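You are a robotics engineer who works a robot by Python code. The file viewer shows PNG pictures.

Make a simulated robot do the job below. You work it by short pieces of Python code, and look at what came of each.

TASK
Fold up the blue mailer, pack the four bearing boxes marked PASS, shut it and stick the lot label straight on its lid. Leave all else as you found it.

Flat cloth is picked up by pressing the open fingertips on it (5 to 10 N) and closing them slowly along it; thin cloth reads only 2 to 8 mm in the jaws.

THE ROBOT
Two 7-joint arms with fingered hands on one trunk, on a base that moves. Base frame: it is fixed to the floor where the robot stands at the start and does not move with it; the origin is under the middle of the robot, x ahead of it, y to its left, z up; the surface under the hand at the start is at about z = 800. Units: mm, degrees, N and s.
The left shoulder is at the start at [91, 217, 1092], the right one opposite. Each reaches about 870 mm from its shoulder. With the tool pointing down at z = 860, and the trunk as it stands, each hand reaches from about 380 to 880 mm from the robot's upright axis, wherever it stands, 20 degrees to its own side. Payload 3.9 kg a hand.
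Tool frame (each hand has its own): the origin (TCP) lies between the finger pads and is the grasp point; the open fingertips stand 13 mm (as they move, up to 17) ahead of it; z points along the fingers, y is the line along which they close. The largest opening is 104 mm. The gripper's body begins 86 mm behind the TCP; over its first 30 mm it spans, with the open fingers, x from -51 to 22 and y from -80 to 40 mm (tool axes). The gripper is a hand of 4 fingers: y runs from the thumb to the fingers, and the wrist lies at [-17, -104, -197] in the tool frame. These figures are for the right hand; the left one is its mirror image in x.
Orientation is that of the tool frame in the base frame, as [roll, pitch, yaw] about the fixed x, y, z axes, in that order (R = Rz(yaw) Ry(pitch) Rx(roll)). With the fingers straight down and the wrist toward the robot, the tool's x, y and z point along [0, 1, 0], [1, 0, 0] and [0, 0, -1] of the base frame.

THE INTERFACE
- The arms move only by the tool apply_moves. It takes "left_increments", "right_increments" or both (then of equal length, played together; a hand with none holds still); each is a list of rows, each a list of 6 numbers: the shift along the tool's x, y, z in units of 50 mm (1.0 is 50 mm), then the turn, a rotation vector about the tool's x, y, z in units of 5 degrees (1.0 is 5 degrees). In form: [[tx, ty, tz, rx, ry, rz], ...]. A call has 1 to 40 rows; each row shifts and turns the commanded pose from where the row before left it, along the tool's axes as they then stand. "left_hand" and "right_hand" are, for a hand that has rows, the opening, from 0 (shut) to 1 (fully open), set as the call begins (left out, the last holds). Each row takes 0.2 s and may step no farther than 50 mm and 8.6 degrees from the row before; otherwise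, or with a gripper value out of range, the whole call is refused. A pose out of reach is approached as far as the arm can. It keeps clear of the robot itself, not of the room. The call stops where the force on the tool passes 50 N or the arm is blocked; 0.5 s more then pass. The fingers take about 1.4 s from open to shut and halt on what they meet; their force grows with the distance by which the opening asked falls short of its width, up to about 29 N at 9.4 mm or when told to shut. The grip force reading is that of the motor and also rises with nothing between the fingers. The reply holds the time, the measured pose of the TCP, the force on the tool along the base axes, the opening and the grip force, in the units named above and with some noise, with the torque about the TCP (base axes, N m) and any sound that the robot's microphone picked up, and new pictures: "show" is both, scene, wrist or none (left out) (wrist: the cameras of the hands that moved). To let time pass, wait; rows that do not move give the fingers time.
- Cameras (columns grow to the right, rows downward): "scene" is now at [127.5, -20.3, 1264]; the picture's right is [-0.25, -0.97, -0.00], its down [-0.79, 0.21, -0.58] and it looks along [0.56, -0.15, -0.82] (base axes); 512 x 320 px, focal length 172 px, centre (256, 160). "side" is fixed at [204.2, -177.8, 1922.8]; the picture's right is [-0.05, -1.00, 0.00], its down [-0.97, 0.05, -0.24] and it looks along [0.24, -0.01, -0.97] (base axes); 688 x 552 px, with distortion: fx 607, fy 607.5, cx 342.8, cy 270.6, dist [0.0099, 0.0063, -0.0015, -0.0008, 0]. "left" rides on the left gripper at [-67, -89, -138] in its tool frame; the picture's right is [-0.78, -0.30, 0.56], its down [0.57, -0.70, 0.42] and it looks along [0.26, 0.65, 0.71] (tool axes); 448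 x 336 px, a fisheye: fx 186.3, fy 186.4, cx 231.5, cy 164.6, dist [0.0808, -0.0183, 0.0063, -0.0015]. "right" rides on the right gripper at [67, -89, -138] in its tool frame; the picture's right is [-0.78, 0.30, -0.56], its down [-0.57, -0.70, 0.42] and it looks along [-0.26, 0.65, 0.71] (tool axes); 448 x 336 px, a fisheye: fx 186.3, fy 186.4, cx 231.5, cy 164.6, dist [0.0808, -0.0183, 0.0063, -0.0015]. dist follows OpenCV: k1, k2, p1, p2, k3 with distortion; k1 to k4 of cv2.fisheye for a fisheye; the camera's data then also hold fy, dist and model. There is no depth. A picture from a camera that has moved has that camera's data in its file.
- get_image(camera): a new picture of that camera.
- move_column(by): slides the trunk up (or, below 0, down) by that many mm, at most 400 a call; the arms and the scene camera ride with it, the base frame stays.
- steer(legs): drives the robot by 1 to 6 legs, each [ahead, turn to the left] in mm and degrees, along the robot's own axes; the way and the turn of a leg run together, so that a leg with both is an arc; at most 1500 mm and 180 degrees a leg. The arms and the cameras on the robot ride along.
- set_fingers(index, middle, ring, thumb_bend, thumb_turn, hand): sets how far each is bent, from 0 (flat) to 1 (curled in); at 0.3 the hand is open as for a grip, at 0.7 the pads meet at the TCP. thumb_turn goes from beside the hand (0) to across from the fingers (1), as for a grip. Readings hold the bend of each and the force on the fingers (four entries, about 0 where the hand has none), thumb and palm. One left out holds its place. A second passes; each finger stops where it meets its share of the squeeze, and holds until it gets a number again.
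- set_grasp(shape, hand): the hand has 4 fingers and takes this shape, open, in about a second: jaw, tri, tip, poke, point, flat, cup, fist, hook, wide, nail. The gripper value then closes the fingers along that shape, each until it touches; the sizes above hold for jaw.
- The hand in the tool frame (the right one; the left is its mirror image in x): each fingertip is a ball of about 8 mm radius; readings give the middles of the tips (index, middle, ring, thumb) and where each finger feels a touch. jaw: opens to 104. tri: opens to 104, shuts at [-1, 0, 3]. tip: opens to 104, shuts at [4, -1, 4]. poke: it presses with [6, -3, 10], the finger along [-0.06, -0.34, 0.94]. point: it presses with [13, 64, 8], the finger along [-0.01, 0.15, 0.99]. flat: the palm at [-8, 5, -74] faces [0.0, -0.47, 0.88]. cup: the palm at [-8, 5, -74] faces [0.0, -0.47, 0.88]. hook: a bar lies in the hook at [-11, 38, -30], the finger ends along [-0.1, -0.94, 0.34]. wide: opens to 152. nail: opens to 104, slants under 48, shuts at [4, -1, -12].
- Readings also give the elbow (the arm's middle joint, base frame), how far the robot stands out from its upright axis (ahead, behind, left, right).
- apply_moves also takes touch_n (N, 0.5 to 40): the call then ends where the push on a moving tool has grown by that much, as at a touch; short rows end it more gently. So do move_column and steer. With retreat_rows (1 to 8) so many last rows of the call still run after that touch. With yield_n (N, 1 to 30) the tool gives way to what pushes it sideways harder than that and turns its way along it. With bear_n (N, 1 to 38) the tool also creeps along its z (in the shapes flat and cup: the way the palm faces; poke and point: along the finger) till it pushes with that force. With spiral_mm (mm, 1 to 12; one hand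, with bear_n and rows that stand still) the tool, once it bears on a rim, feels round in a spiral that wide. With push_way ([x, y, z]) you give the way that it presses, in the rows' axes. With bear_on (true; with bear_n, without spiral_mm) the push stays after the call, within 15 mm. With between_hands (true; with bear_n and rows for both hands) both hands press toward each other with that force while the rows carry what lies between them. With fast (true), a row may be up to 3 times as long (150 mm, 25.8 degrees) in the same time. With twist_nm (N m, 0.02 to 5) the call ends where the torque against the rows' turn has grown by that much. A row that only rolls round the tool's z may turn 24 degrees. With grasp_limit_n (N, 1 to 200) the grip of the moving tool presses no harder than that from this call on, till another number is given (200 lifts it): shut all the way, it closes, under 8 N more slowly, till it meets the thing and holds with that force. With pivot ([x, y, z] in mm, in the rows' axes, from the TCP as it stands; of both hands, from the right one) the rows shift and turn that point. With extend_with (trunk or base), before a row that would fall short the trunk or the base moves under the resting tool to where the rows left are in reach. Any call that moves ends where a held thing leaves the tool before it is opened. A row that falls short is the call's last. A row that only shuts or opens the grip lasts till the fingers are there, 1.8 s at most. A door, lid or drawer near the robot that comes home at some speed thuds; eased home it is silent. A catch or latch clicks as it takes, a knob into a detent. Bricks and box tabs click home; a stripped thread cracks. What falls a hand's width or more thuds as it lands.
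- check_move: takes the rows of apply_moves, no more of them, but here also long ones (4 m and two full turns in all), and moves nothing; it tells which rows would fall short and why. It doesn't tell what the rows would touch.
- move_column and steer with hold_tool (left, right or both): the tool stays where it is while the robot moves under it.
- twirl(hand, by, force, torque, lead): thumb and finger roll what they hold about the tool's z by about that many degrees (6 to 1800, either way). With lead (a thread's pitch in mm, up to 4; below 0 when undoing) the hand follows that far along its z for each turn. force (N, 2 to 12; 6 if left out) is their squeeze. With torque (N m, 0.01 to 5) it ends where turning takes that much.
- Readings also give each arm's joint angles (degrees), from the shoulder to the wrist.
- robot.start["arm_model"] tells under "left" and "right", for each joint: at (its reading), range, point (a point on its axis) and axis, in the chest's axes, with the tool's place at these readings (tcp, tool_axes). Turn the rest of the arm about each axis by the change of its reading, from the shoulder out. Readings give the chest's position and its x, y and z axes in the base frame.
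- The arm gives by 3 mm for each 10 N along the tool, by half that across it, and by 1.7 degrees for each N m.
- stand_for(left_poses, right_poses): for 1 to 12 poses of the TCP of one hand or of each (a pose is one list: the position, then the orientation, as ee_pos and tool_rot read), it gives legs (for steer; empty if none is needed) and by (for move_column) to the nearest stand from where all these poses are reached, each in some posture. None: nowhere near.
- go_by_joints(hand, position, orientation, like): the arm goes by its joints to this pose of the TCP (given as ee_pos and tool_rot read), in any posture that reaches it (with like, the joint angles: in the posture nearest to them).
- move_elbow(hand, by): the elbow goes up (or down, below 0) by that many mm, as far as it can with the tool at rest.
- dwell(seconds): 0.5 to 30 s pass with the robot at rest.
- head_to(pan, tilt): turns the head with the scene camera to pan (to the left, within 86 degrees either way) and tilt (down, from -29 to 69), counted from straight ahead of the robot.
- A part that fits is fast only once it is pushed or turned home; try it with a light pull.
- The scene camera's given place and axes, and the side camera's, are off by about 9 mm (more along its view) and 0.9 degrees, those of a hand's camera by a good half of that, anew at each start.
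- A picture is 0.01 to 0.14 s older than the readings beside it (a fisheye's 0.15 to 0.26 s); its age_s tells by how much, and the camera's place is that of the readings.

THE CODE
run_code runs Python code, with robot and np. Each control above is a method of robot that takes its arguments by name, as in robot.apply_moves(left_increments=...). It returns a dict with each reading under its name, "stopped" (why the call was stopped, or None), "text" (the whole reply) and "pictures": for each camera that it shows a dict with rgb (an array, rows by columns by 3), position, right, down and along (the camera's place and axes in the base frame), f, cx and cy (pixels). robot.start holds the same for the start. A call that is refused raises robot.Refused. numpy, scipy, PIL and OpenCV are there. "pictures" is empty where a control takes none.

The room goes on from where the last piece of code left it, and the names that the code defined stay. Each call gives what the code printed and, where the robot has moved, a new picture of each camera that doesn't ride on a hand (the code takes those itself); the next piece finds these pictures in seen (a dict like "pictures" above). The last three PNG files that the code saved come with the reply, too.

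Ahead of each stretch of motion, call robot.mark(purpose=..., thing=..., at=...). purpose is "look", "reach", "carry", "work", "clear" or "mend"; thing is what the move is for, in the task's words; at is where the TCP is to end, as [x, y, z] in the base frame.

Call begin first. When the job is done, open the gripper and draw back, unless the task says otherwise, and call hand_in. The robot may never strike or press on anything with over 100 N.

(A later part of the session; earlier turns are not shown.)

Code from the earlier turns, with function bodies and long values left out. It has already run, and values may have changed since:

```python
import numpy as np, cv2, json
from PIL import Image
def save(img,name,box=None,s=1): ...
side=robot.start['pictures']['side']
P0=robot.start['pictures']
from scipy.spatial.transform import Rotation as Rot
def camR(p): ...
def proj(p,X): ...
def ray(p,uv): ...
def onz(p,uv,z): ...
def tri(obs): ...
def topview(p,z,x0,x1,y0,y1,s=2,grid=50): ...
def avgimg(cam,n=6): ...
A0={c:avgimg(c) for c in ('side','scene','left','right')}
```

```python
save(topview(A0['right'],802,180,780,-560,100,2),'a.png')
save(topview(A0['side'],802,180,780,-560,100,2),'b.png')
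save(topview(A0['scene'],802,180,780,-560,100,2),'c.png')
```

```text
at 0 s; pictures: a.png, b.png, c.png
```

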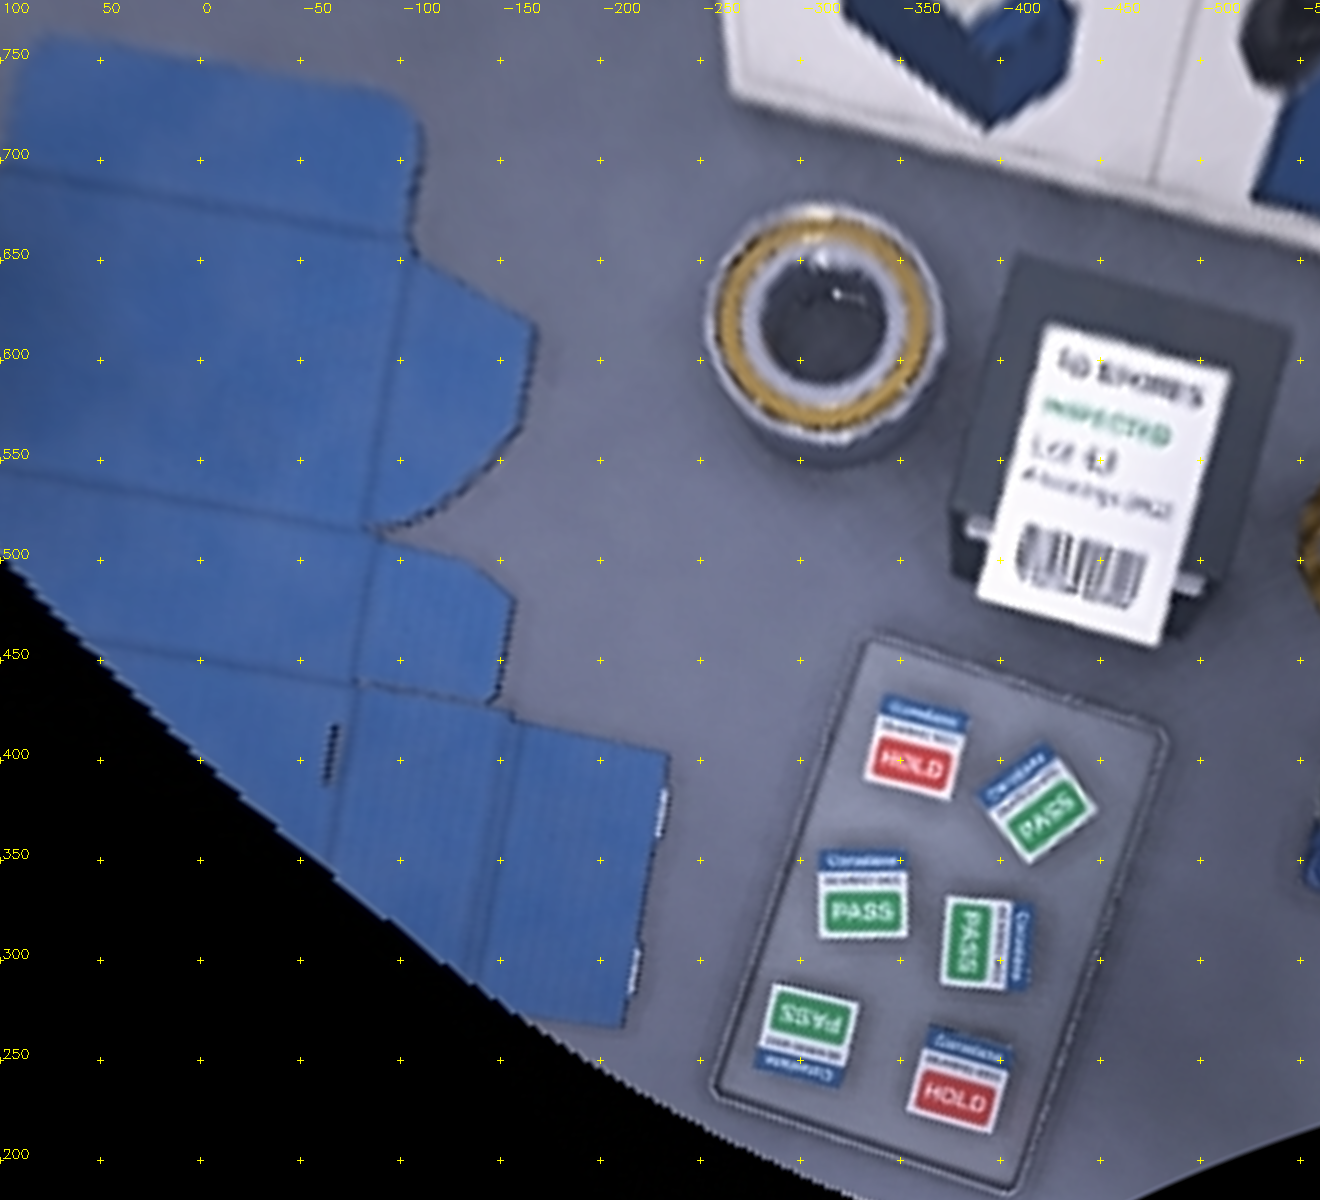

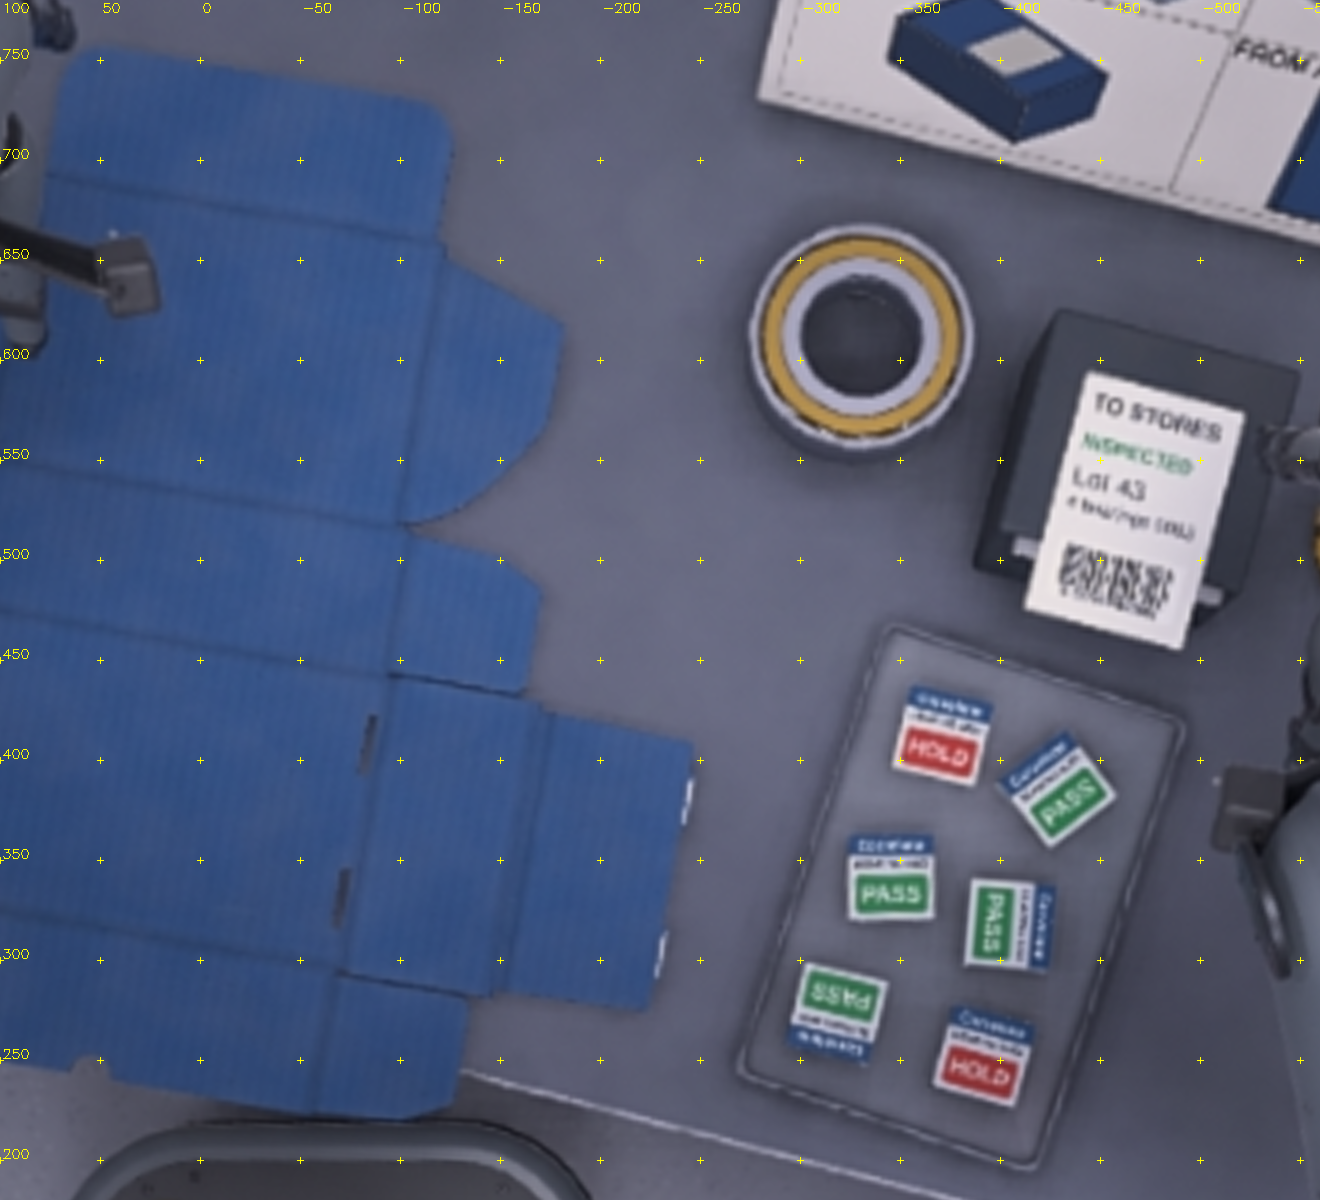

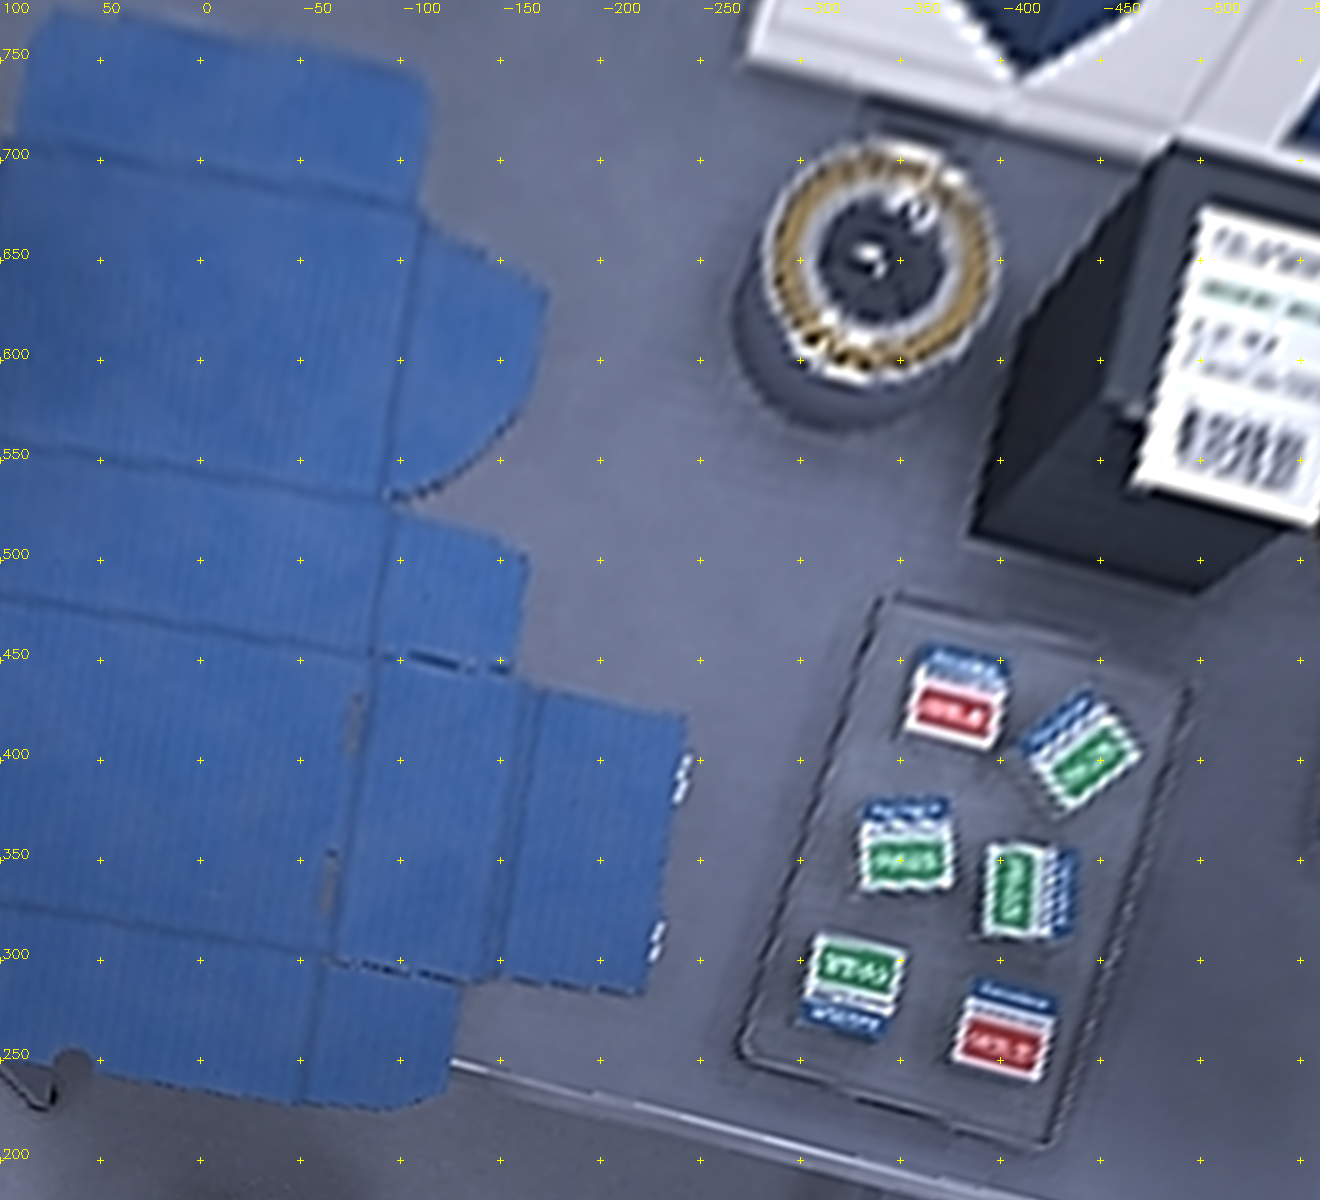

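```python
def poseR(r,h): return Rot.from_euler('xyz',r[h+'_tool_rot'],degrees=True).as_matrix()
def tipsW(r,h): return np.array(r[h+'_ee_pos'])+np.array(r[h+'_fingertips'])@poseR(r,h).T
S0=robot.start
def crop(p,c,half,s,pts=None,rad=None,col=(255,255,0)):
    c=np.round(c).astype(int)
    M=np.array([[s,0,-(c[0]-half)*s],[0,s,-(c[1]-half)*s]],float)
    im=cv2.warpAffine(p['rgb'],M,(2*half*s,2*half*s),flags=cv2.INTER_CUBIC)
    im=np.clip(255*(im/255.)**0.7,0,255).astype(np.uint8)
    if pts is not None:
        for X in pts:
            uv=proj(p,X)[0]; q=(uv-(c-half))*s
            rr=p['f']*(rad or 8)/np.linalg.norm(X-p['position'])*s
            cv2.circle(im,(int(q[0]),int(q[1])),int(rr),col,1); cv2.drawMarker(im,(int(q[0]),int(q[1])),col,0,6,1)
    cv2.putText(im,str(c-half)+' x%d'%s,(3,14),0,0.5,(255,0,0),1)
    return im
TL,TR=tipsW(S0,'left'),tipsW(S0,'right')
row1=np.hstack([crop(A0['side'],proj(A0['side'],TL.mean(0))[0]+[0,15],60,5,TL),crop(A0['side'],proj(A0['side'],TR.mean(0))[0]+[0,15],60,5,TR)])
row2=np.hstack([crop(A0['scene'],proj(A0['scene'],TL.mean(0))[0],30,10,TL),crop(A0['scene'],proj(A0['scene'],TR.mean(0))[0]+[10,10],50,6,TR)])
save(np.vstack([row1,row2]),'a.png')
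row=np.hstack([crop(A0['left'],proj(A0['left'],TL.mean(0))[0]+[0,30],100,3,TL),crop(A0['right'],proj(A0['right'],TR.mean(0))[0]+[0,30],100,3,TR)])
save(row,'b.png')
```

```text
at 0 s; pictures: a.png, b.png
```

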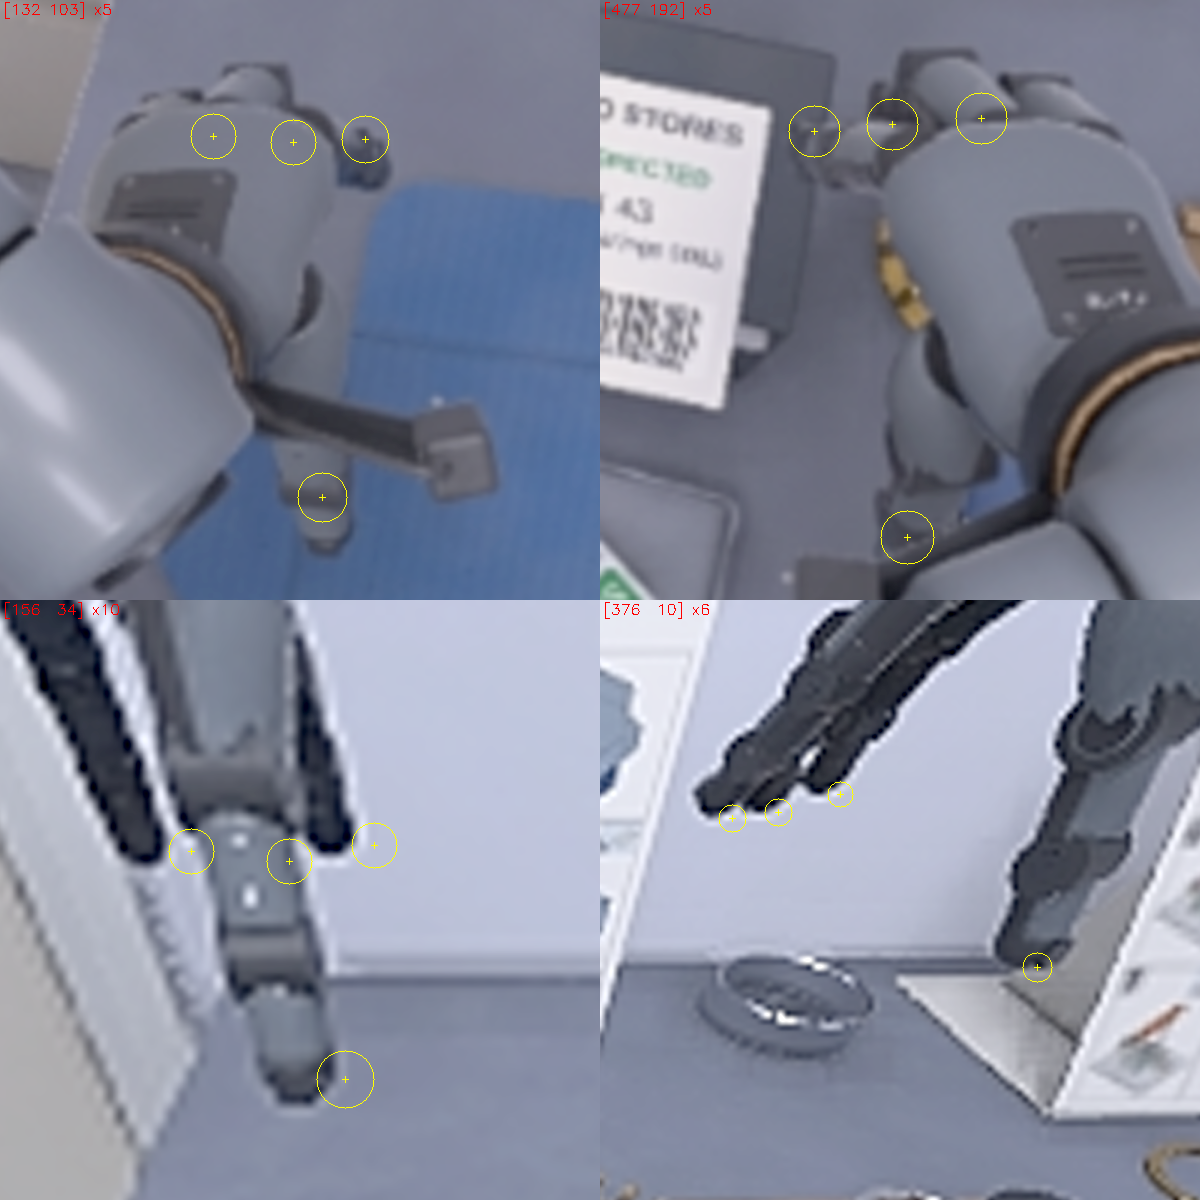

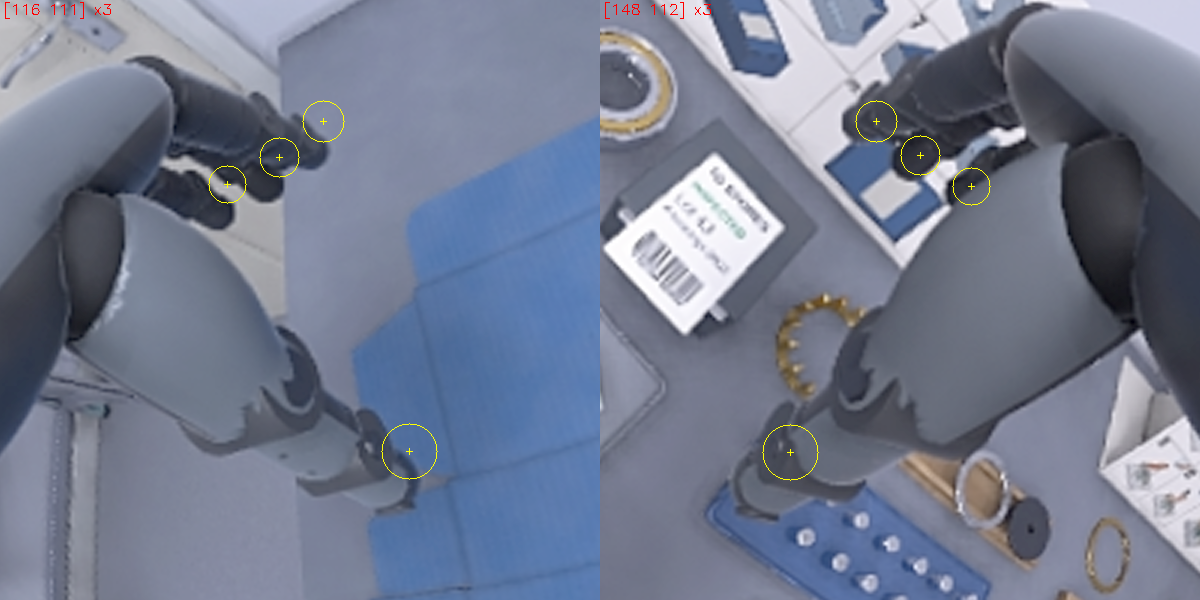

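```python
from scipy.optimize import least_squares
def tv2px(cam,c,r,x1,y1,z=802,s=2):
    return proj(A0[cam],[x1-r/s,y1-c/s,z])[0]
set1={'side':dict(sLB=(398,630),sLF=(372,784),sRB=(828,705),sRF=(802,857),LiB=(93,520),LiF=(49,786),RiB=(1154,703),RiF=(1109,972),Rd=(1025,286),notch=(550,1014),RbE=(1002,548),LfE=(199,938),tuckR=(905,205)),
'scene':dict(sLB=(371,610),sLF=(346,767),sRB=(815,686),sRF=(789,842),LiB=(57,501),LiF=(13,778),RiB=(1147,676),RiF=(1102,955),Rd=(1010,252),Ld=(318,141),notch=(534,1008),RbE=(990,514),LfE=(171,930)),
'left':dict(sLB=(371,624),sRB=(801,701),LiB=(67,511),Rd=(998,280),Ld=(329,160),RbE=(976,543),tuckR=(879,198),card=(1194,57))}
set2={'right':dict(sRB=(331,754),RiB=(669,753),RiF=(623,1029),Rd=(539,325),RbE=(516,598),card=(730,97),lTL=(1045,323),lTR=(1232,372),lBL=(976,596),lBR=(1159,647),H1=(911,767),H2=(955,1103),P1=(863,913),P2=(1049,817),P3=(969,942),P4=(812,1017),brg=(824,324)),
'side':dict(card=(757,99),lTL=(1088,372),lTR=(1245,413),lBL=(1024,608),lBR=(1181,650),H1=(939,753),H2=(980,1074),P1=(891,895),P2=(1070,802),P3=(993,923),P4=(841,994),brg=(862,336)),
'scene':dict(card=(747,62),lTL=(1202,206),lBL=(1136,482),lBR=(1315,527),H1=(955,714),H2=(1000,1048),P1=(907,861),P2=(1091,765),P3=(1013,889),P4=(857,970),brg=(880,262))}
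OBS=[]
for c,d in set1.items():
    for n,q in d.items(): OBS.append((c,n,tv2px(c,*q,760,330)))
for c,d in set2.items():
    for n,q in d.items(): OBS.append((c,n,tv2px(c,*q,780,100)))
# more points straight from pixels
OBS+= [('scene','brg',np.array([0,0]))][:0]
FT=[('side','left',3,(197,208.6)),('side','left',0,(205.2,135.6)),('side','right',0,(520,224)),
('scene','left',3,(185.5,81)),('scene','left',0,(188.7,56.8)),('scene','left',2,(170,58)),('scene','right',0,(394.7,43.3)),('scene','right',1,(402.3,43)),('scene','right',2,(412.8,40)),('scene','right',3,(446.8,68)),
('left','left',0,(218.7,160.3)),('left','left',1,(203.7,172)),('left','left',2,(187.7,181.7)),('left','left',3,(246,273.7)),
('right','right',0,(235.3,152.7)),('right','right',1,(252.7,164.7)),('right','right',2,(269.7,175.3)),('right','right',3,(202.3,275.3))]
CAMS=['side','scene','left','right']
def corr(p,c):
    R=camR(p); q=dict(p); q['position']=np.asarray(p['position'])+c[:3]@R
    R2=Rot.from_rotvec(np.radians(c[3:6])).as_matrix()@R
    q['right'],q['down'],q['along']=R2; return q
names=sorted({n for _,n,_ in OBS})
flat=['sLB','sLF','sRB','sRF','LiB','LiF','RiB','RiF','Rd','Ld','notch','RbE','LfE','tuckR']
X0=np.array([tri([(A0[c],uv) for c,m,uv in OBS if m==n])[0] for n in names])
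def res(v,verbose=False):
    C={c:corr(A0[c],v[6*i:6*i+6]) for i,c in enumerate(CAMS)}
    zt=v[24]; dth=v[25:28]; dfi=v[28:31]; X=v[31:].reshape(-1,3); r=[]
    for c,n,uv in OBS:
        e=proj(C[c],X[names.index(n)])[0]-uv; r+=list(e/0.4)
        if verbose and np.hypot(*e)>0.7: print(c,n,e.round(2))
    for c,h,i,uv in FT:
        d=(dth if i==3 else dfi)*np.array([1 if h=='right' else -1,1,1])
        T=tipsW(S0,h)[i]+poseR(S0,h)@d
        e=proj(C[c],T)[0]-uv; r+=list(e/(1.0 if c in('side','scene') else 1.5))
        if verbose: print('tip',c,h,i,e.round(1))
    for n in flat: r.append((X[names.index(n),2]-zt)/1.0)
    for i,c in enumerate(CAMS):
        k=1 if i<2 else 0.6
        r+=list(v[6*i:6*i+3]/(np.array([5,5,8])*k))+list(v[6*i+3:6*i+6]/(0.55*k))
    r+=list(dth/3)+list(dfi/2)+[(zt-802)/5]
    return np.array(r)
v0=np.r_[np.zeros(24),802,np.zeros(6),X0.ravel()]
sol=least_squares(res,v0,loss='soft_l1'); v=sol.x; res(v,True)
cov=np.linalg.inv(sol.jac.T@sol.jac); sd=np.sqrt(np.diag(cov))
CORR={c:v[6*i:6*i+6] for i,c in enumerate(CAMS)}
for c in CAMS: print(c,CORR[c].round(2))
print('zt',v[24],sd[24],'dthumb',v[25:28].round(1),'dfi',v[28:31].round(1))
PT=dict(zip(names,v[31:].reshape(-1,3)))
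for i,n in enumerate(names): print(n,PT[n].round(1),sd[31+3*i:34+3*i].round(1))
```

```text
scene RbE [0.27 0.98]
scene P4 [-0.67 -0.28]
tip side left 3 [ 0.2 -0. ]
tip side left 0 [ 0.2 -0.1]
tip side right 0 [-0.3 -2.5]
tip scene left 3 [0.4 0. ]
tip scene left 0 [0.1 0.2]
tip scene left 2 [ 0.  -0.4]
tip scene right 0 [0.4 0.3]
tip scene right 1 [ 0.5 -0.3]
tip scene right 2 [ 0.1 -0.4]
tip scene right 3 [0.7 0.5]
tip left left 0 [-0.1  0.5]
tip left left 1 [1.  0.3]
tip left left 2 [-0.  -0.7]
tip left left 3 [-0.6 -0.5]
tip right right 0 [0.5 0.3]
tip right right 1 [-1.3  0.1]
tip right right 2 [-0.4  0.5]
tip right right 3 [-0.  -0.5]
side [ 0.   -5.08 -4.95  0.02  0.04 -0.22]
scene [-0.04  3.65  6.1  -0.16 -0.77 -0.64]
left [ 5.14 -9.59 -4.32 -0.05 -0.18  0.08]
right [ 3.77 -0.08 11.48 -0.05 -0.45  0.  ]
zt 804.733633575173 2.5914584615332514 dthumb [-0.7 -3.1  0.5] dfi [-0.7 -0.4  0.4]
H1 [ 403.4 -366.   821.3] [2.3 1.3 3.1]
H2 [ 244.9 -386.   819.8] [2.4 1.6 3. ]
Ld [682.6 154.4 804.6] [2.9 2.6 2.8]
LfE [296.4 233.2 804.8] [2.6 2.6 2.8]
LiB [506.6 285.5 804.6] [2.4 3.  2.7]
LiF [372.6 308.6 804.7] [2.5 3.  2.8]
P1 [ 334.2 -342.7  819.7] [2.3 1.3 3. ]
P2 [ 379.4 -430.9  820.3] [2.3 1.7 3.3]
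P3 [ 320.2 -392.8  820. ] [2.3 1.5 3. ]
P4 [ 285.  -318.2  817.6] [2.4 1.3 3.3]
RbE [ 490.4 -170.5  804.7] [2.2 1.  2.7]
Rd [ 622.5 -182.3  804.7] [2.6 1.  2.7]
RiB [ 412.8 -246.2  804.9] [2.3 1.  2.7]
RiF [ 277.8 -223.1  804.3] [2.4 1.2 2.7]
brg [ 606.3 -327.3  830.9] [2.7 1.2 3.2]
card [ 732.9 -278.5  808.2] [3.1 1.2 3.2]
lBL [ 461.5 -396.4  879.2] [2.2 1.3 2.8]
lBR [ 441.3 -470.   879.1] [2.3 1.8 2.9]
lTL [ 571.2 -425.1  881.1] [2.6 1.6 3. ]
lTR [ 552.  -499.9  880. ] [3.2 2.2 5.2]
notch [257.   57.1 804.5] [2.6 1.8 2.8]
sLB [450.4 132.8 805.1] [2.3 2.1 2.8]
sLF [373.6 146.2 805. ] [2.4 2.2 2.8]
sRB [411.7 -82.7 805.3] [2.2 1.2 2.7]
sRF [335.7 -69.5 804.7] [2.3 1.3 2.8]
tuckR [ 663.2 -122.1  804.7] [2.7 1.2 2.8]
at 0 s; pictures: none, as the robot has not moved
```

```python
def cal(p,c): return corr(p,CORR[c])
def look(c,n=4): return cal(avgimg(c,n),c)
C0={c:cal(A0[c],c) for c in CAMS}
Bc=np.mean([PT[n] for n in ('sLB','sLF','sRB','sRF')],0)
dv=(PT['LiB']+PT['LiF']-PT['RiB']-PT['RiF']); Bang=np.degrees(np.arctan2(-dv[0],dv[1]))
print(Bc,Bang)
def Rz(a): return Rot.from_euler('z',a,degrees=True).as_matrix()
def planeview(p,O,ex,ey,a0,a1,b0,b1,s=2,grid=20,gamma=1.0,lab=40):
    # rows: ex from a1 (top) to a0; columns: ey from b1 (left) to b0
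    As=np.arange(a1,a0,-1/s); Bs=np.arange(b1,b0,-1/s); BB,AA=np.meshgrid(Bs,As)
    X=O+AA.reshape(-1,1)*ex+BB.reshape(-1,1)*ey
    uv=proj(p,X).astype(np.float32)
    im=cv2.remap(p['rgb'],uv[:,0].reshape(AA.shape),uv[:,1].reshape(AA.shape),cv2.INTER_CUBIC)
    im=np.ascontiguousarray(np.clip(255*(im/255.)**gamma,0,255).astype(np.uint8))
    if grid:
        for a in range(int(np.ceil(a0/grid))*grid,int(a1)+1,grid):
            r=int(round((a1-a)*s))
            if a%lab==0: cv2.putText(im,str(a),(2,r-2),0,0.4,(255,255,0),1)
            for b in range(int(np.ceil(b0/grid))*grid,int(b1)+1,grid):
                cv2.drawMarker(im,(int(round((b1-b)*s)),r),(255,255,0),0,3,1)
        for b in range(int(np.ceil(b0/lab))*lab,int(b1)+1,lab):
            cv2.putText(im,str(b),(int((b1-b)*s)+2,12),0,0.4,(255,255,0),1)
    return im
RB=Rz(Bang)
save(planeview(C0['side'],Bc,RB[:,0],RB[:,1],-170,390,-300,300,2.2,gamma=0.7),'a.png')
# crease positions from profiles
im=planeview(C0['side'],Bc,RB[:,0],RB[:,1],-170,390,-300,300,4,grid=0).astype(float)
def prof_u(v0,v1): return im[:,int((300-v1)*4):int((300-v0)*4)].mean(1)
def prof_v(u0,u1): return im[int((390-u1)*4):int((390-u0)*4)].mean(0)
import matplotlib
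matplotlib.use('Agg'); import matplotlib.pyplot as plt
fig,ax=plt.subplots(5,1,figsize=(14,11))
ax[0].plot(390-np.arange(im.shape[0])/4,prof_u(-90,-20)[:,[0,2]])
for a,(u0,u1) in zip(ax[1:],[(-15,15),(-125,-90),(90,120),(215,245)]): a.plot(300-np.arange(im.shape[1])/4,prof_v(u0,u1)[:,[0,2]]); a.set_title(str((u0,u1)))
for a in ax: a.grid(True,which='both'); a.xaxis.set_major_locator(plt.MultipleLocator(20)); a.xaxis.set_minor_locator(plt.MultipleLocator(5))
plt.tight_layout(); plt.savefig('b.png')
```

```text
[392.83624823  31.72134681 805.00049789] -10.058159471171084
Traceback (most recent call last):
  File "code7", line 31, in <module>
    import matplotlib
ModuleNotFoundError: No module named 'matplotlib'
at 0 s; pictures: a.png
```

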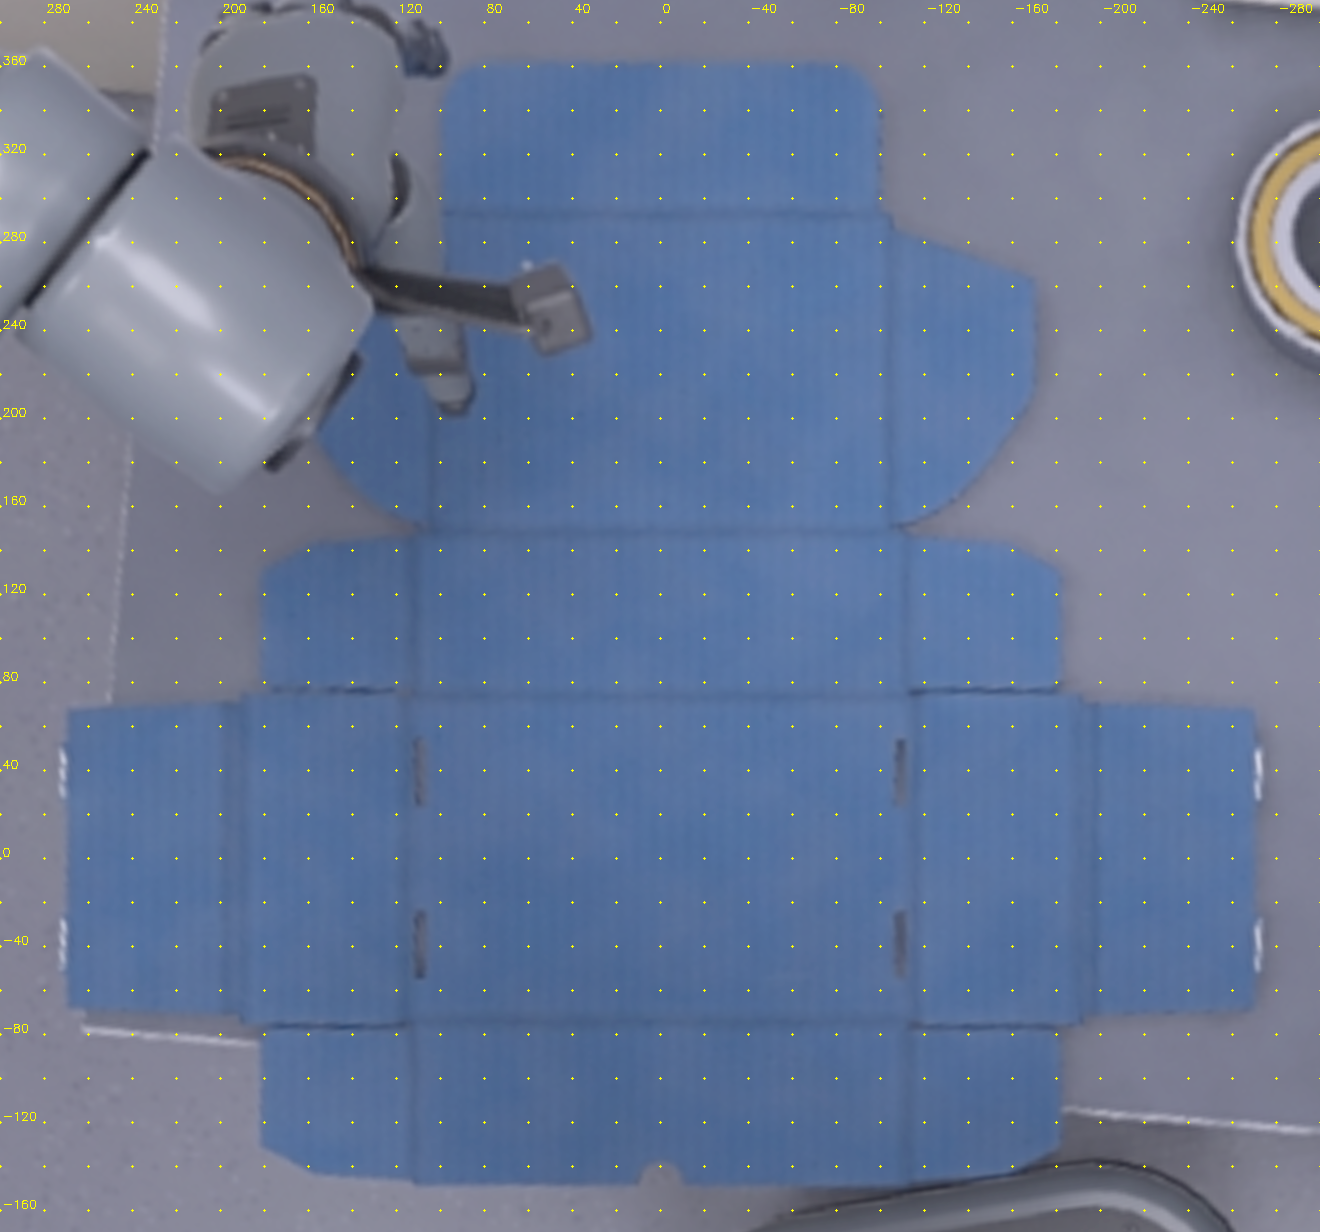

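```python
AM=robot.start['arm_model']
def fk(h,q,full=False):
    m=AM[h]; R=np.eye(3); t=np.zeros(3); pts=[]; axs=[]
    for i in range(7):
        a=np.array(m['axis'][i]); a=a/np.linalg.norm(a); p=np.array(m['point'][i])
        pts.append(R@p+t); axs.append(R@a)
        th=np.radians(q[i]-m['at'][i]); K=np.array([[0,-a[2],a[1]],[a[2],0,-a[0]],[-a[1],a[0],0]])
        Ri=np.eye(3)+np.sin(th)*K+(1-np.cos(th))*K@K
        t=R@(p-Ri@p)+t; R=R@Ri
    P=R@np.array(m['tcp'])+t; Rt=R@np.array(m['tool_axes']).T
    return (P,Rt,np.array(pts),np.array(axs)) if full else (P,Rt)
def ik(h,P,R,q0,iters=60,wmid=0.02):
    rg=np.array(AM[h]['range']); q=np.array(q0,float); mid=rg.mean(1); hw=(rg[:,1]-rg[:,0])/2
    for it in range(iters):
        p,r,pts,axs=fk(h,q,True)
        e=np.r_[(P-p)/200,Rot.from_matrix(R@r.T).as_rotvec()]
        J=np.vstack([np.cross(axs,p-pts).T/200,axs.T])
        Ji=J.T@np.linalg.inv(J@J.T+1e-3*np.eye(6))
        g=-((q-mid)/hw)**5*0.15
        dq=Ji@e+(np.eye(7)-Ji@J)@g
        dq*=min(1,0.3/np.abs(dq).max()); q=np.clip(q+np.degrees(dq),rg[:,0]+2,rg[:,1]-2)
        if np.abs(dq).max()<2e-4: break
    p,r=fk(h,q)
    return q,np.linalg.norm(P-p),np.degrees(np.linalg.norm(Rot.from_matrix(R@r.T).as_rotvec()))
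def ori(psi,tau=0,lean=0):
    # psi: azimuth of tool y; tau: fingers tipped toward tool y; lean: turn about tool y
    R0=np.array([[0,1,0],[1,0,0],[0,0,-1.]])
    return Rz(psi)@R0@Rot.from_euler('x',-tau,degrees=True).as_matrix()@Rot.from_euler('y',lean,degrees=True).as_matrix()
print(ori(0,30).round(2))
# card: rectify FROM ABOVE picture
save(A0['side']['rgb'],'a.png',(490,115,600,190),10)
save(A0['scene']['rgb'],'b.png',(320,65,385,105),14)
save(A0['scene']['rgb'],'c.png',(0,0,200,320),3.5)
```

```text
[[ 0.    0.87  0.5 ]
 [ 1.    0.    0.  ]
 [ 0.    0.5  -0.87]]
at 0 s; pictures: a.png, b.png, c.png
```

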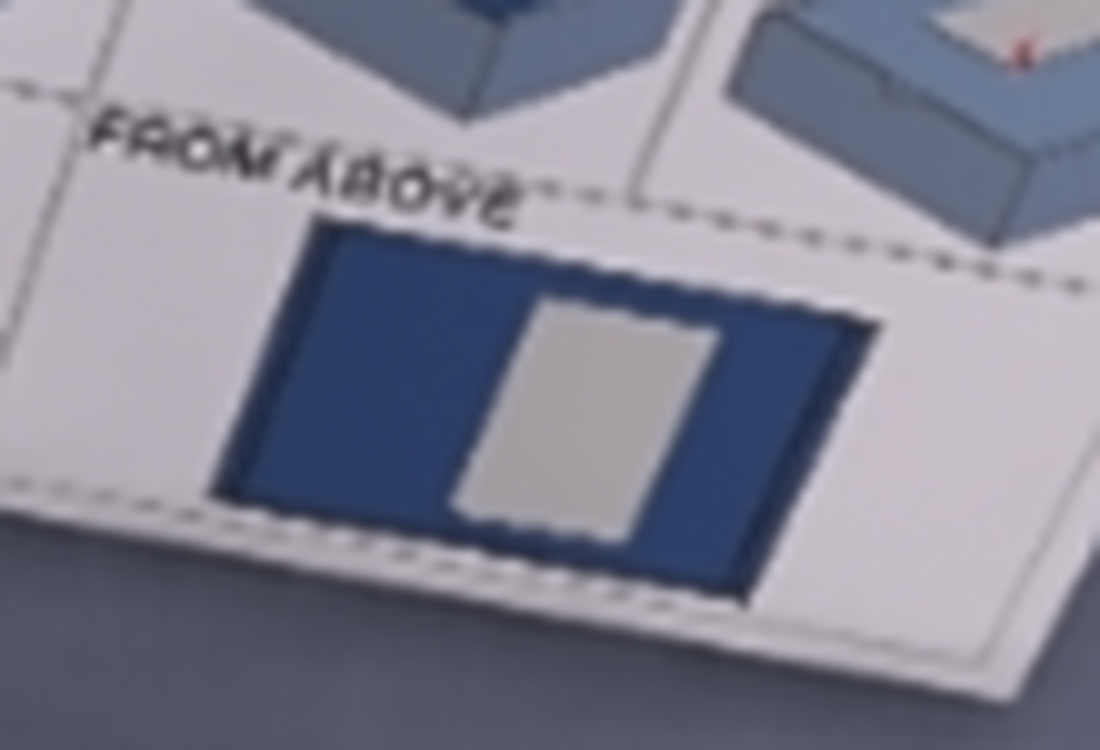

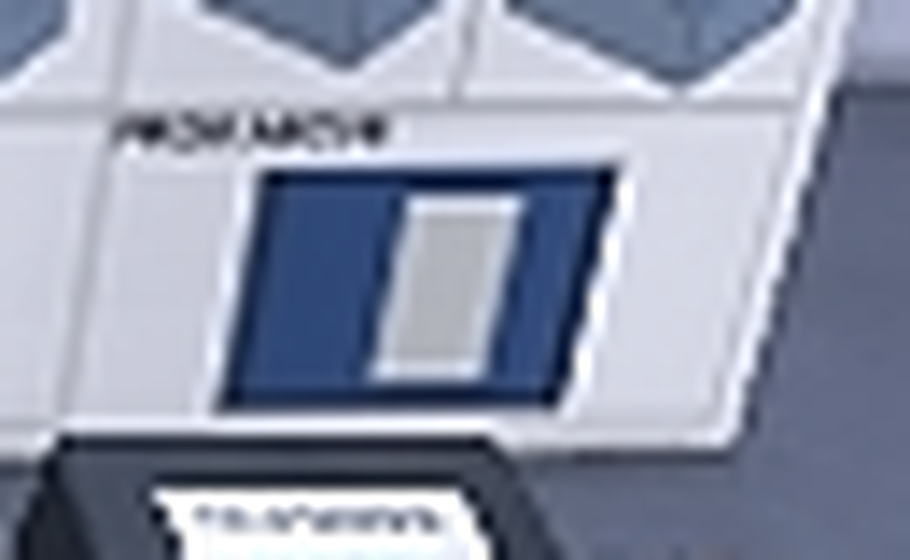

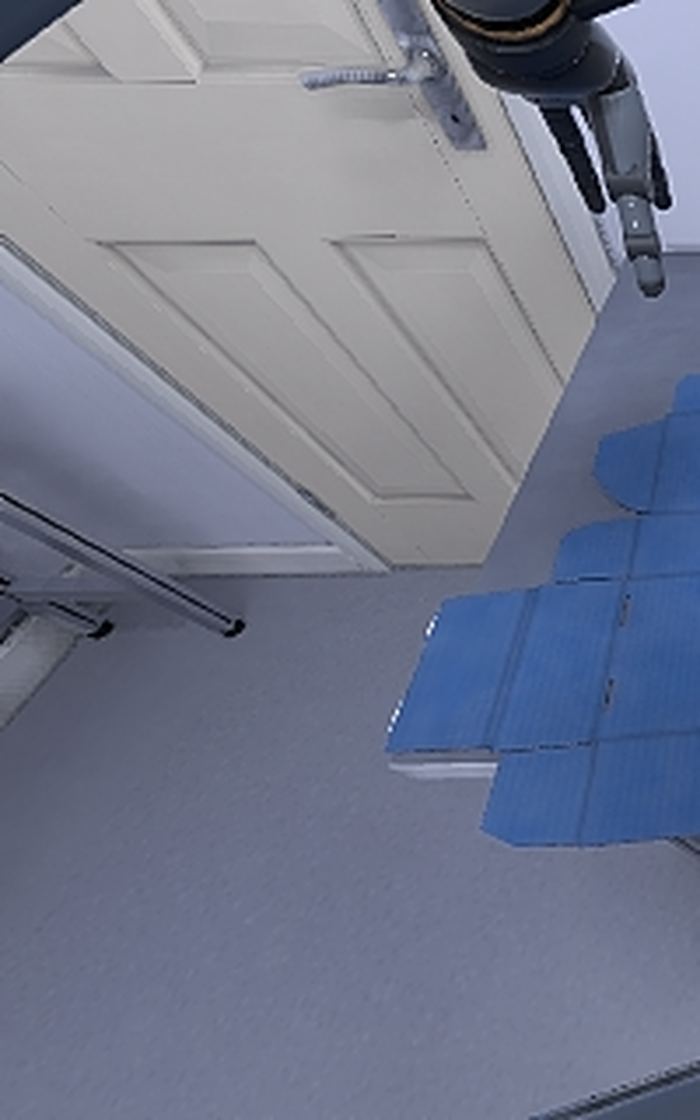

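```python
Hc=cv2.getPerspectiveTransform(np.float32([(318,217),(882,322),(747,605),(208,492)]),np.float32([(75.5,117.5),(75.5,-117.5),(-75.5,-117.5),(-75.5,117.5)]))
print(cv2.perspectiveTransform(np.float32([[(540,295),(722,330),(630,545),(450,510)]]),Hc))
Hc=cv2.getPerspectiveTransform(np.float32([(259,169),(620,164),(558,410),(217,411)]),np.float32([(75.5,117.5),(75.5,-117.5),(-75.5,-117.5),(-75.5,117.5)]))
print(cv2.perspectiveTransform(np.float32([[(408,198),(524,197),(482,381),(369,382)]]),Hc))
qL0=np.array(S0['left_joint angles']); qR0=np.array(S0['right_joint angles'])
def marg(h,q):
    rg=np.array(AM[h]['range']); return np.min(np.minimum(q-rg[:,0],rg[:,1]-q))
FLT=np.array([0,105,-19.])
def test(D,lat,yaw,dz,verbose=False):
    # box centre D ahead, lat to the left, yaw relative to the robot; trunk raised by dz
    O=np.array([D,lat,803-1073-dz]); Rb=Rz(yaw); out=[]
    L=[((120,195,5),-90,5,FLT),((120,85,8),-90,5,FLT),((60,85,55),-90,5,FLT),((-140,40,-10),-50,5,FLT),((-55,40,55),-50,5,FLT),((-90,160,35),-80,5,FLT),((0,250,-5),-90,5,FLT),((0,100,110),-90,5,FLT),((0,112,30),-90,0,np.zeros(3))]
    Rr=[((-10,-30,10),60,0,np.zeros(3)),((-10,-30,10),90,0,np.zeros(3)),((0,-250,10),90,5,FLT),((85,-160,35),90,5,FLT),((-90,-160,35),80,5,FLT),((0,-112,30),90,0,np.zeros(3))]
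    for h,lst,q in (('left',L,qL0),('right',Rr,qL0)):
        for p,psi,tau,off in lst:
            R=Rb@ori(psi,tau); P=O+Rb@np.array(p)-R@off
            q,e,ea=ik(h,P,R,q if h=='left' else q*1,80)
            out.append(round(marg(h,q)) if e<2 and ea<1 else -1)
            if verbose: print(h,p,q.round(),round(e,1),round(ea,1),fk(h,q,True)[2][3].round())
    return out
for D,lat,yaw,dz in [(550,110,-10,0),(550,80,0,0),(500,0,0,0),(550,0,0,0),(500,0,0,80),(480,60,0,80),(550,0,0,-80)]:
    print(D,lat,yaw,dz,test(D,lat,yaw,dz))
test(520,50,0,0,True)
```

```text
[[[ 57.661427  16.393766]
  [ 57.372505 -59.388664]
  [-57.54757  -61.827705]
  [-58.69675   15.233413]]]
[[[ 57.09956   15.367753]
  [ 56.835537 -60.522247]
  [-56.589428 -61.088192]
  [-56.926197  15.947022]]]
550 110 -10 0 [-1, -1, -1, 8, 20, -1, -1, -1, -1, 14, -1, -1, -1, -1, -1]
550 80 0 0 [-1, -1, -1, -1, -1, 31, 22, 29, 39, -1, -1, -1, -1, -1, -1]
500 0 0 0 [-1, -1, -1, -1, -1, -1, -1, -1, -1, -1, -1, -1, -1, -1, -1]
550 0 0 0 [-1, -1, -1, 2, -1, -1, -1, -1, -1, -1, -1, -1, -1, -1, -1]
500 0 0 80 [-1, -1, -1, -1, -1, -1, -1, -1, -1, -1, -1, -1, -1, -1, -1]
480 60 0 80 [-1, -1, -1, 4, -1, -1, -1, -1, -1, 11, -1, -1, -1, -1, -1]
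550 0 0 -80 [-1, -1, -1, -1, -1, 12, -1, -1, -1, -1, -1, -1, -1, -1, -1]
left (120, 195, 5) [  72.   29. -145.    4.   90.  113. -168.] 322.7 125.0 [353. 295. -81.]
left (120, 85, 8) [  67.   27. -145.    4.   90.  113. -168.] 238.4 130.0 [ 343.  293. -109.]
left (60, 85, 55) [  70.   29. -145.    4.   89.  113. -170.] 234.9 125.3 [350. 294. -91.]
left (-140, 40, -10) [-19. 144.  -1. 142. 156.  17. -49.] 172.0 17.3 [146. 399. 217.]
left (-55, 40, 55) [-19. 145.   9. 142. 139.   6. -21.] 53.0 6.2 [150. 391. 222.]
left (-90, 160, 35) [-12.  74.  11. 122. 112. -73. -59.] 0.0 0.0 [ 62. 503. -76.]
left (0, 250, -5) [ 27.  69. -21.  79. 114. -88. -85.] 0.0 0.0 [189. 479. -80.]
left (0, 100, 110) [ 34.  71. -20. 104. 116. -83. -57.] 0.0 0.0 [205. 479. -54.]
left (0, 112, 30) [ 42.  65. -37. 110. 103. -73. -45.] 0.0 0.0 [240. 456. -68.]
right (-10, -30, 10) [  77.   55.  -82.   99.  -91.   40. -170.] 7.4 10.9 [ 331. -381.   14.]
right (-10, -30, 10) [  55.   37.  -49.   81.  -89.   69. -170.] 39.4 58.3 [ 327. -338. -105.]
right (0, -250, 10) [  36.   48.  -15.   55.  -87.   95. -170.] 70.3 104.2 [ 253. -413. -132.]
right (85, -160, 35) [  59.   36.  -28.   31.  -87.   90. -170.] 71.2 105.7 [ 338. -335.  -83.]
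right (-90, -160, 35) [   7.   52.   -2.  106.  -88.   84. -170.] 47.8 70.7 [ 130. -449. -173.]
right (0, -112, 30) [  48.   43.  -38.   82.  -88.   78. -170.] 44.2 65.5 [ 302. -372. -114.]
at 0 s; pictures: none, as the robot has not moved
```

```python
QA=np.array([30,65,-20,95,105,-80,-50.]); QB=np.array([30,65,-20,95,-75,80,130.])
def test(D,lat,yaw,dz,verbose=False,q0=QA):
    O=np.array([D,lat,803-1073-dz]); Rb=Rz(yaw); out=[]
    L=[((120,195,5),-90,5,FLT),((120,85,8),-90,5,FLT),((60,85,55),-90,5,FLT),((-140,40,-10),-50,5,FLT),((-55,40,55),-50,5,FLT),((-90,160,35),-80,5,FLT),((0,250,-5),-90,5,FLT),((0,100,110),-90,5,FLT),((0,112,30),-90,0,np.zeros(3))]
    Rr=[((-10,-30,10),60,0,np.zeros(3)),((-10,-30,10),90,0,np.zeros(3)),((0,-250,10),90,5,FLT),((85,-160,35),90,5,FLT),((-90,-160,35),80,5,FLT),((0,-112,30),90,0,np.zeros(3))]
    for h,lst in (('left',L),('right',Rr)):
        for p,psi,tau,off in lst:
            R=Rb@ori(psi,tau); P=O+Rb@np.array(p)-R@off
            q,e,ea=ik(h,P,R,q0,80)
            out.append(round(marg(h,q)) if e<2 and ea<1 else -1)
            if verbose: print(h,p,q.round(),round(e,1),round(ea,1),fk(h,q,True)[2][3].round())
    return out
for D,lat,yaw,dz in [(550,110,-10,0),(550,80,0,0),(500,0,0,0),(550,0,0,0),(500,0,0,80),(480,60,0,80),(550,0,0,-80),(500,90,0,0),(500,90,10,0)]:
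    print(D,lat,yaw,dz,test(D,lat,yaw,dz))
test(520,90,0,0,True)
```

```text
550 110 -10 0 [-1, -1, 19, 4, 12, 27, -1, 20, 31, 35, 43, 30, 44, -1, 34]
550 80 0 0 [-1, 26, 30, -1, -1, 31, 22, 29, 39, 34, 46, 35, 34, 15, 42]
500 0 0 0 [29, 36, 38, -1, -1, 13, 31, 31, 28, 17, 28, 31, 32, 13, 28]
550 0 0 0 [22, 32, 35, -1, -1, 22, 29, 34, 40, 28, 40, 29, 29, 22, 40]
500 0 0 80 [31, 39, 41, -1, -1, 18, 35, 33, 32, 24, 33, 34, 35, 18, 32]
480 60 0 80 [27, 36, 38, 2, -1, 22, 30, 34, 29, 25, 33, 40, 41, 9, 28]
550 0 0 -80 [20, 29, 31, -1, -1, 20, 26, 29, 38, 25, 38, 25, 25, 20, 38]
500 90 0 0 [20, 30, 32, -1, -1, 24, 24, 30, 31, 25, 34, 38, 38, 5, 30]
500 90 10 0 [29, 37, 38, -1, -1, 10, 31, 28, 22, 28, 40, 30, 30, 19, 39]
left (120, 195, 5) [ 60.  45. -25.  31.  93. -99. -98.] 6.0 0.5 [329. 368. -56.]
left (120, 85, 8) [ 53.  49. -36.  59. 105. -87. -79.] 0.0 0.0 [305. 391. -79.]
left (60, 85, 55) [ 43.  62. -30.  84. 111. -84. -68.] 0.0 0.0 [248. 449. -70.]
left (-140, 40, -10) [-45.  42.   5. 142.  56. -65. -25.] 127.1 16.3 [-107.  399. -157.]
left (-55, 40, 55) [-24.  82.  10. 142.  77. -46.  -2.] 49.7 5.9 [ 40. 510. -34.]
left (-90, 160, 35) [-13.  72.  15. 116. 113. -79. -64.] 0.0 0.0 [ 56. 501. -82.]
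left (0, 250, -5) [ 31.  70. -24.  70. 115. -92. -91.] 0.0 0.0 [198. 477. -72.]
left (0, 100, 110) [ 32.  73. -18. 100. 118. -86. -62.] 0.0 0.0 [195. 484. -50.]
left (0, 112, 30) [ 38.  67. -32. 109. 106. -76. -50.] 0.0 0.0 [223. 466. -67.]
right (-10, -30, 10) [ 54.  41. -60. 115.  55. -62.  21.] 0.0 0.0 [ 318. -352. -108.]
right (-10, -30, 10) [ 58.  38. -56. 105.  83. -64. -21.] 0.0 0.0 [ 332. -337.  -94.]
right (0, -250, 10) [ 27.  65. -23. 100. 108. -78. -65.] 0.0 0.0 [ 195. -470.  -97.]
right (85, -160, 35) [ 48.  51. -36.  84. 103. -78. -59.] 0.0 0.0 [ 287. -406.  -91.]
right (-90, -160, 35) [  6.  72. -13. 135.  96. -62. -35.] 0.0 0.0 [ 118. -495.  -90.]
right (0, -112, 30) [ 54.  50. -49. 109.  91. -68. -29.] 0.0 0.0 [ 305. -390.  -80.]
at 0 s; pictures: none, as the robot has not moved
```

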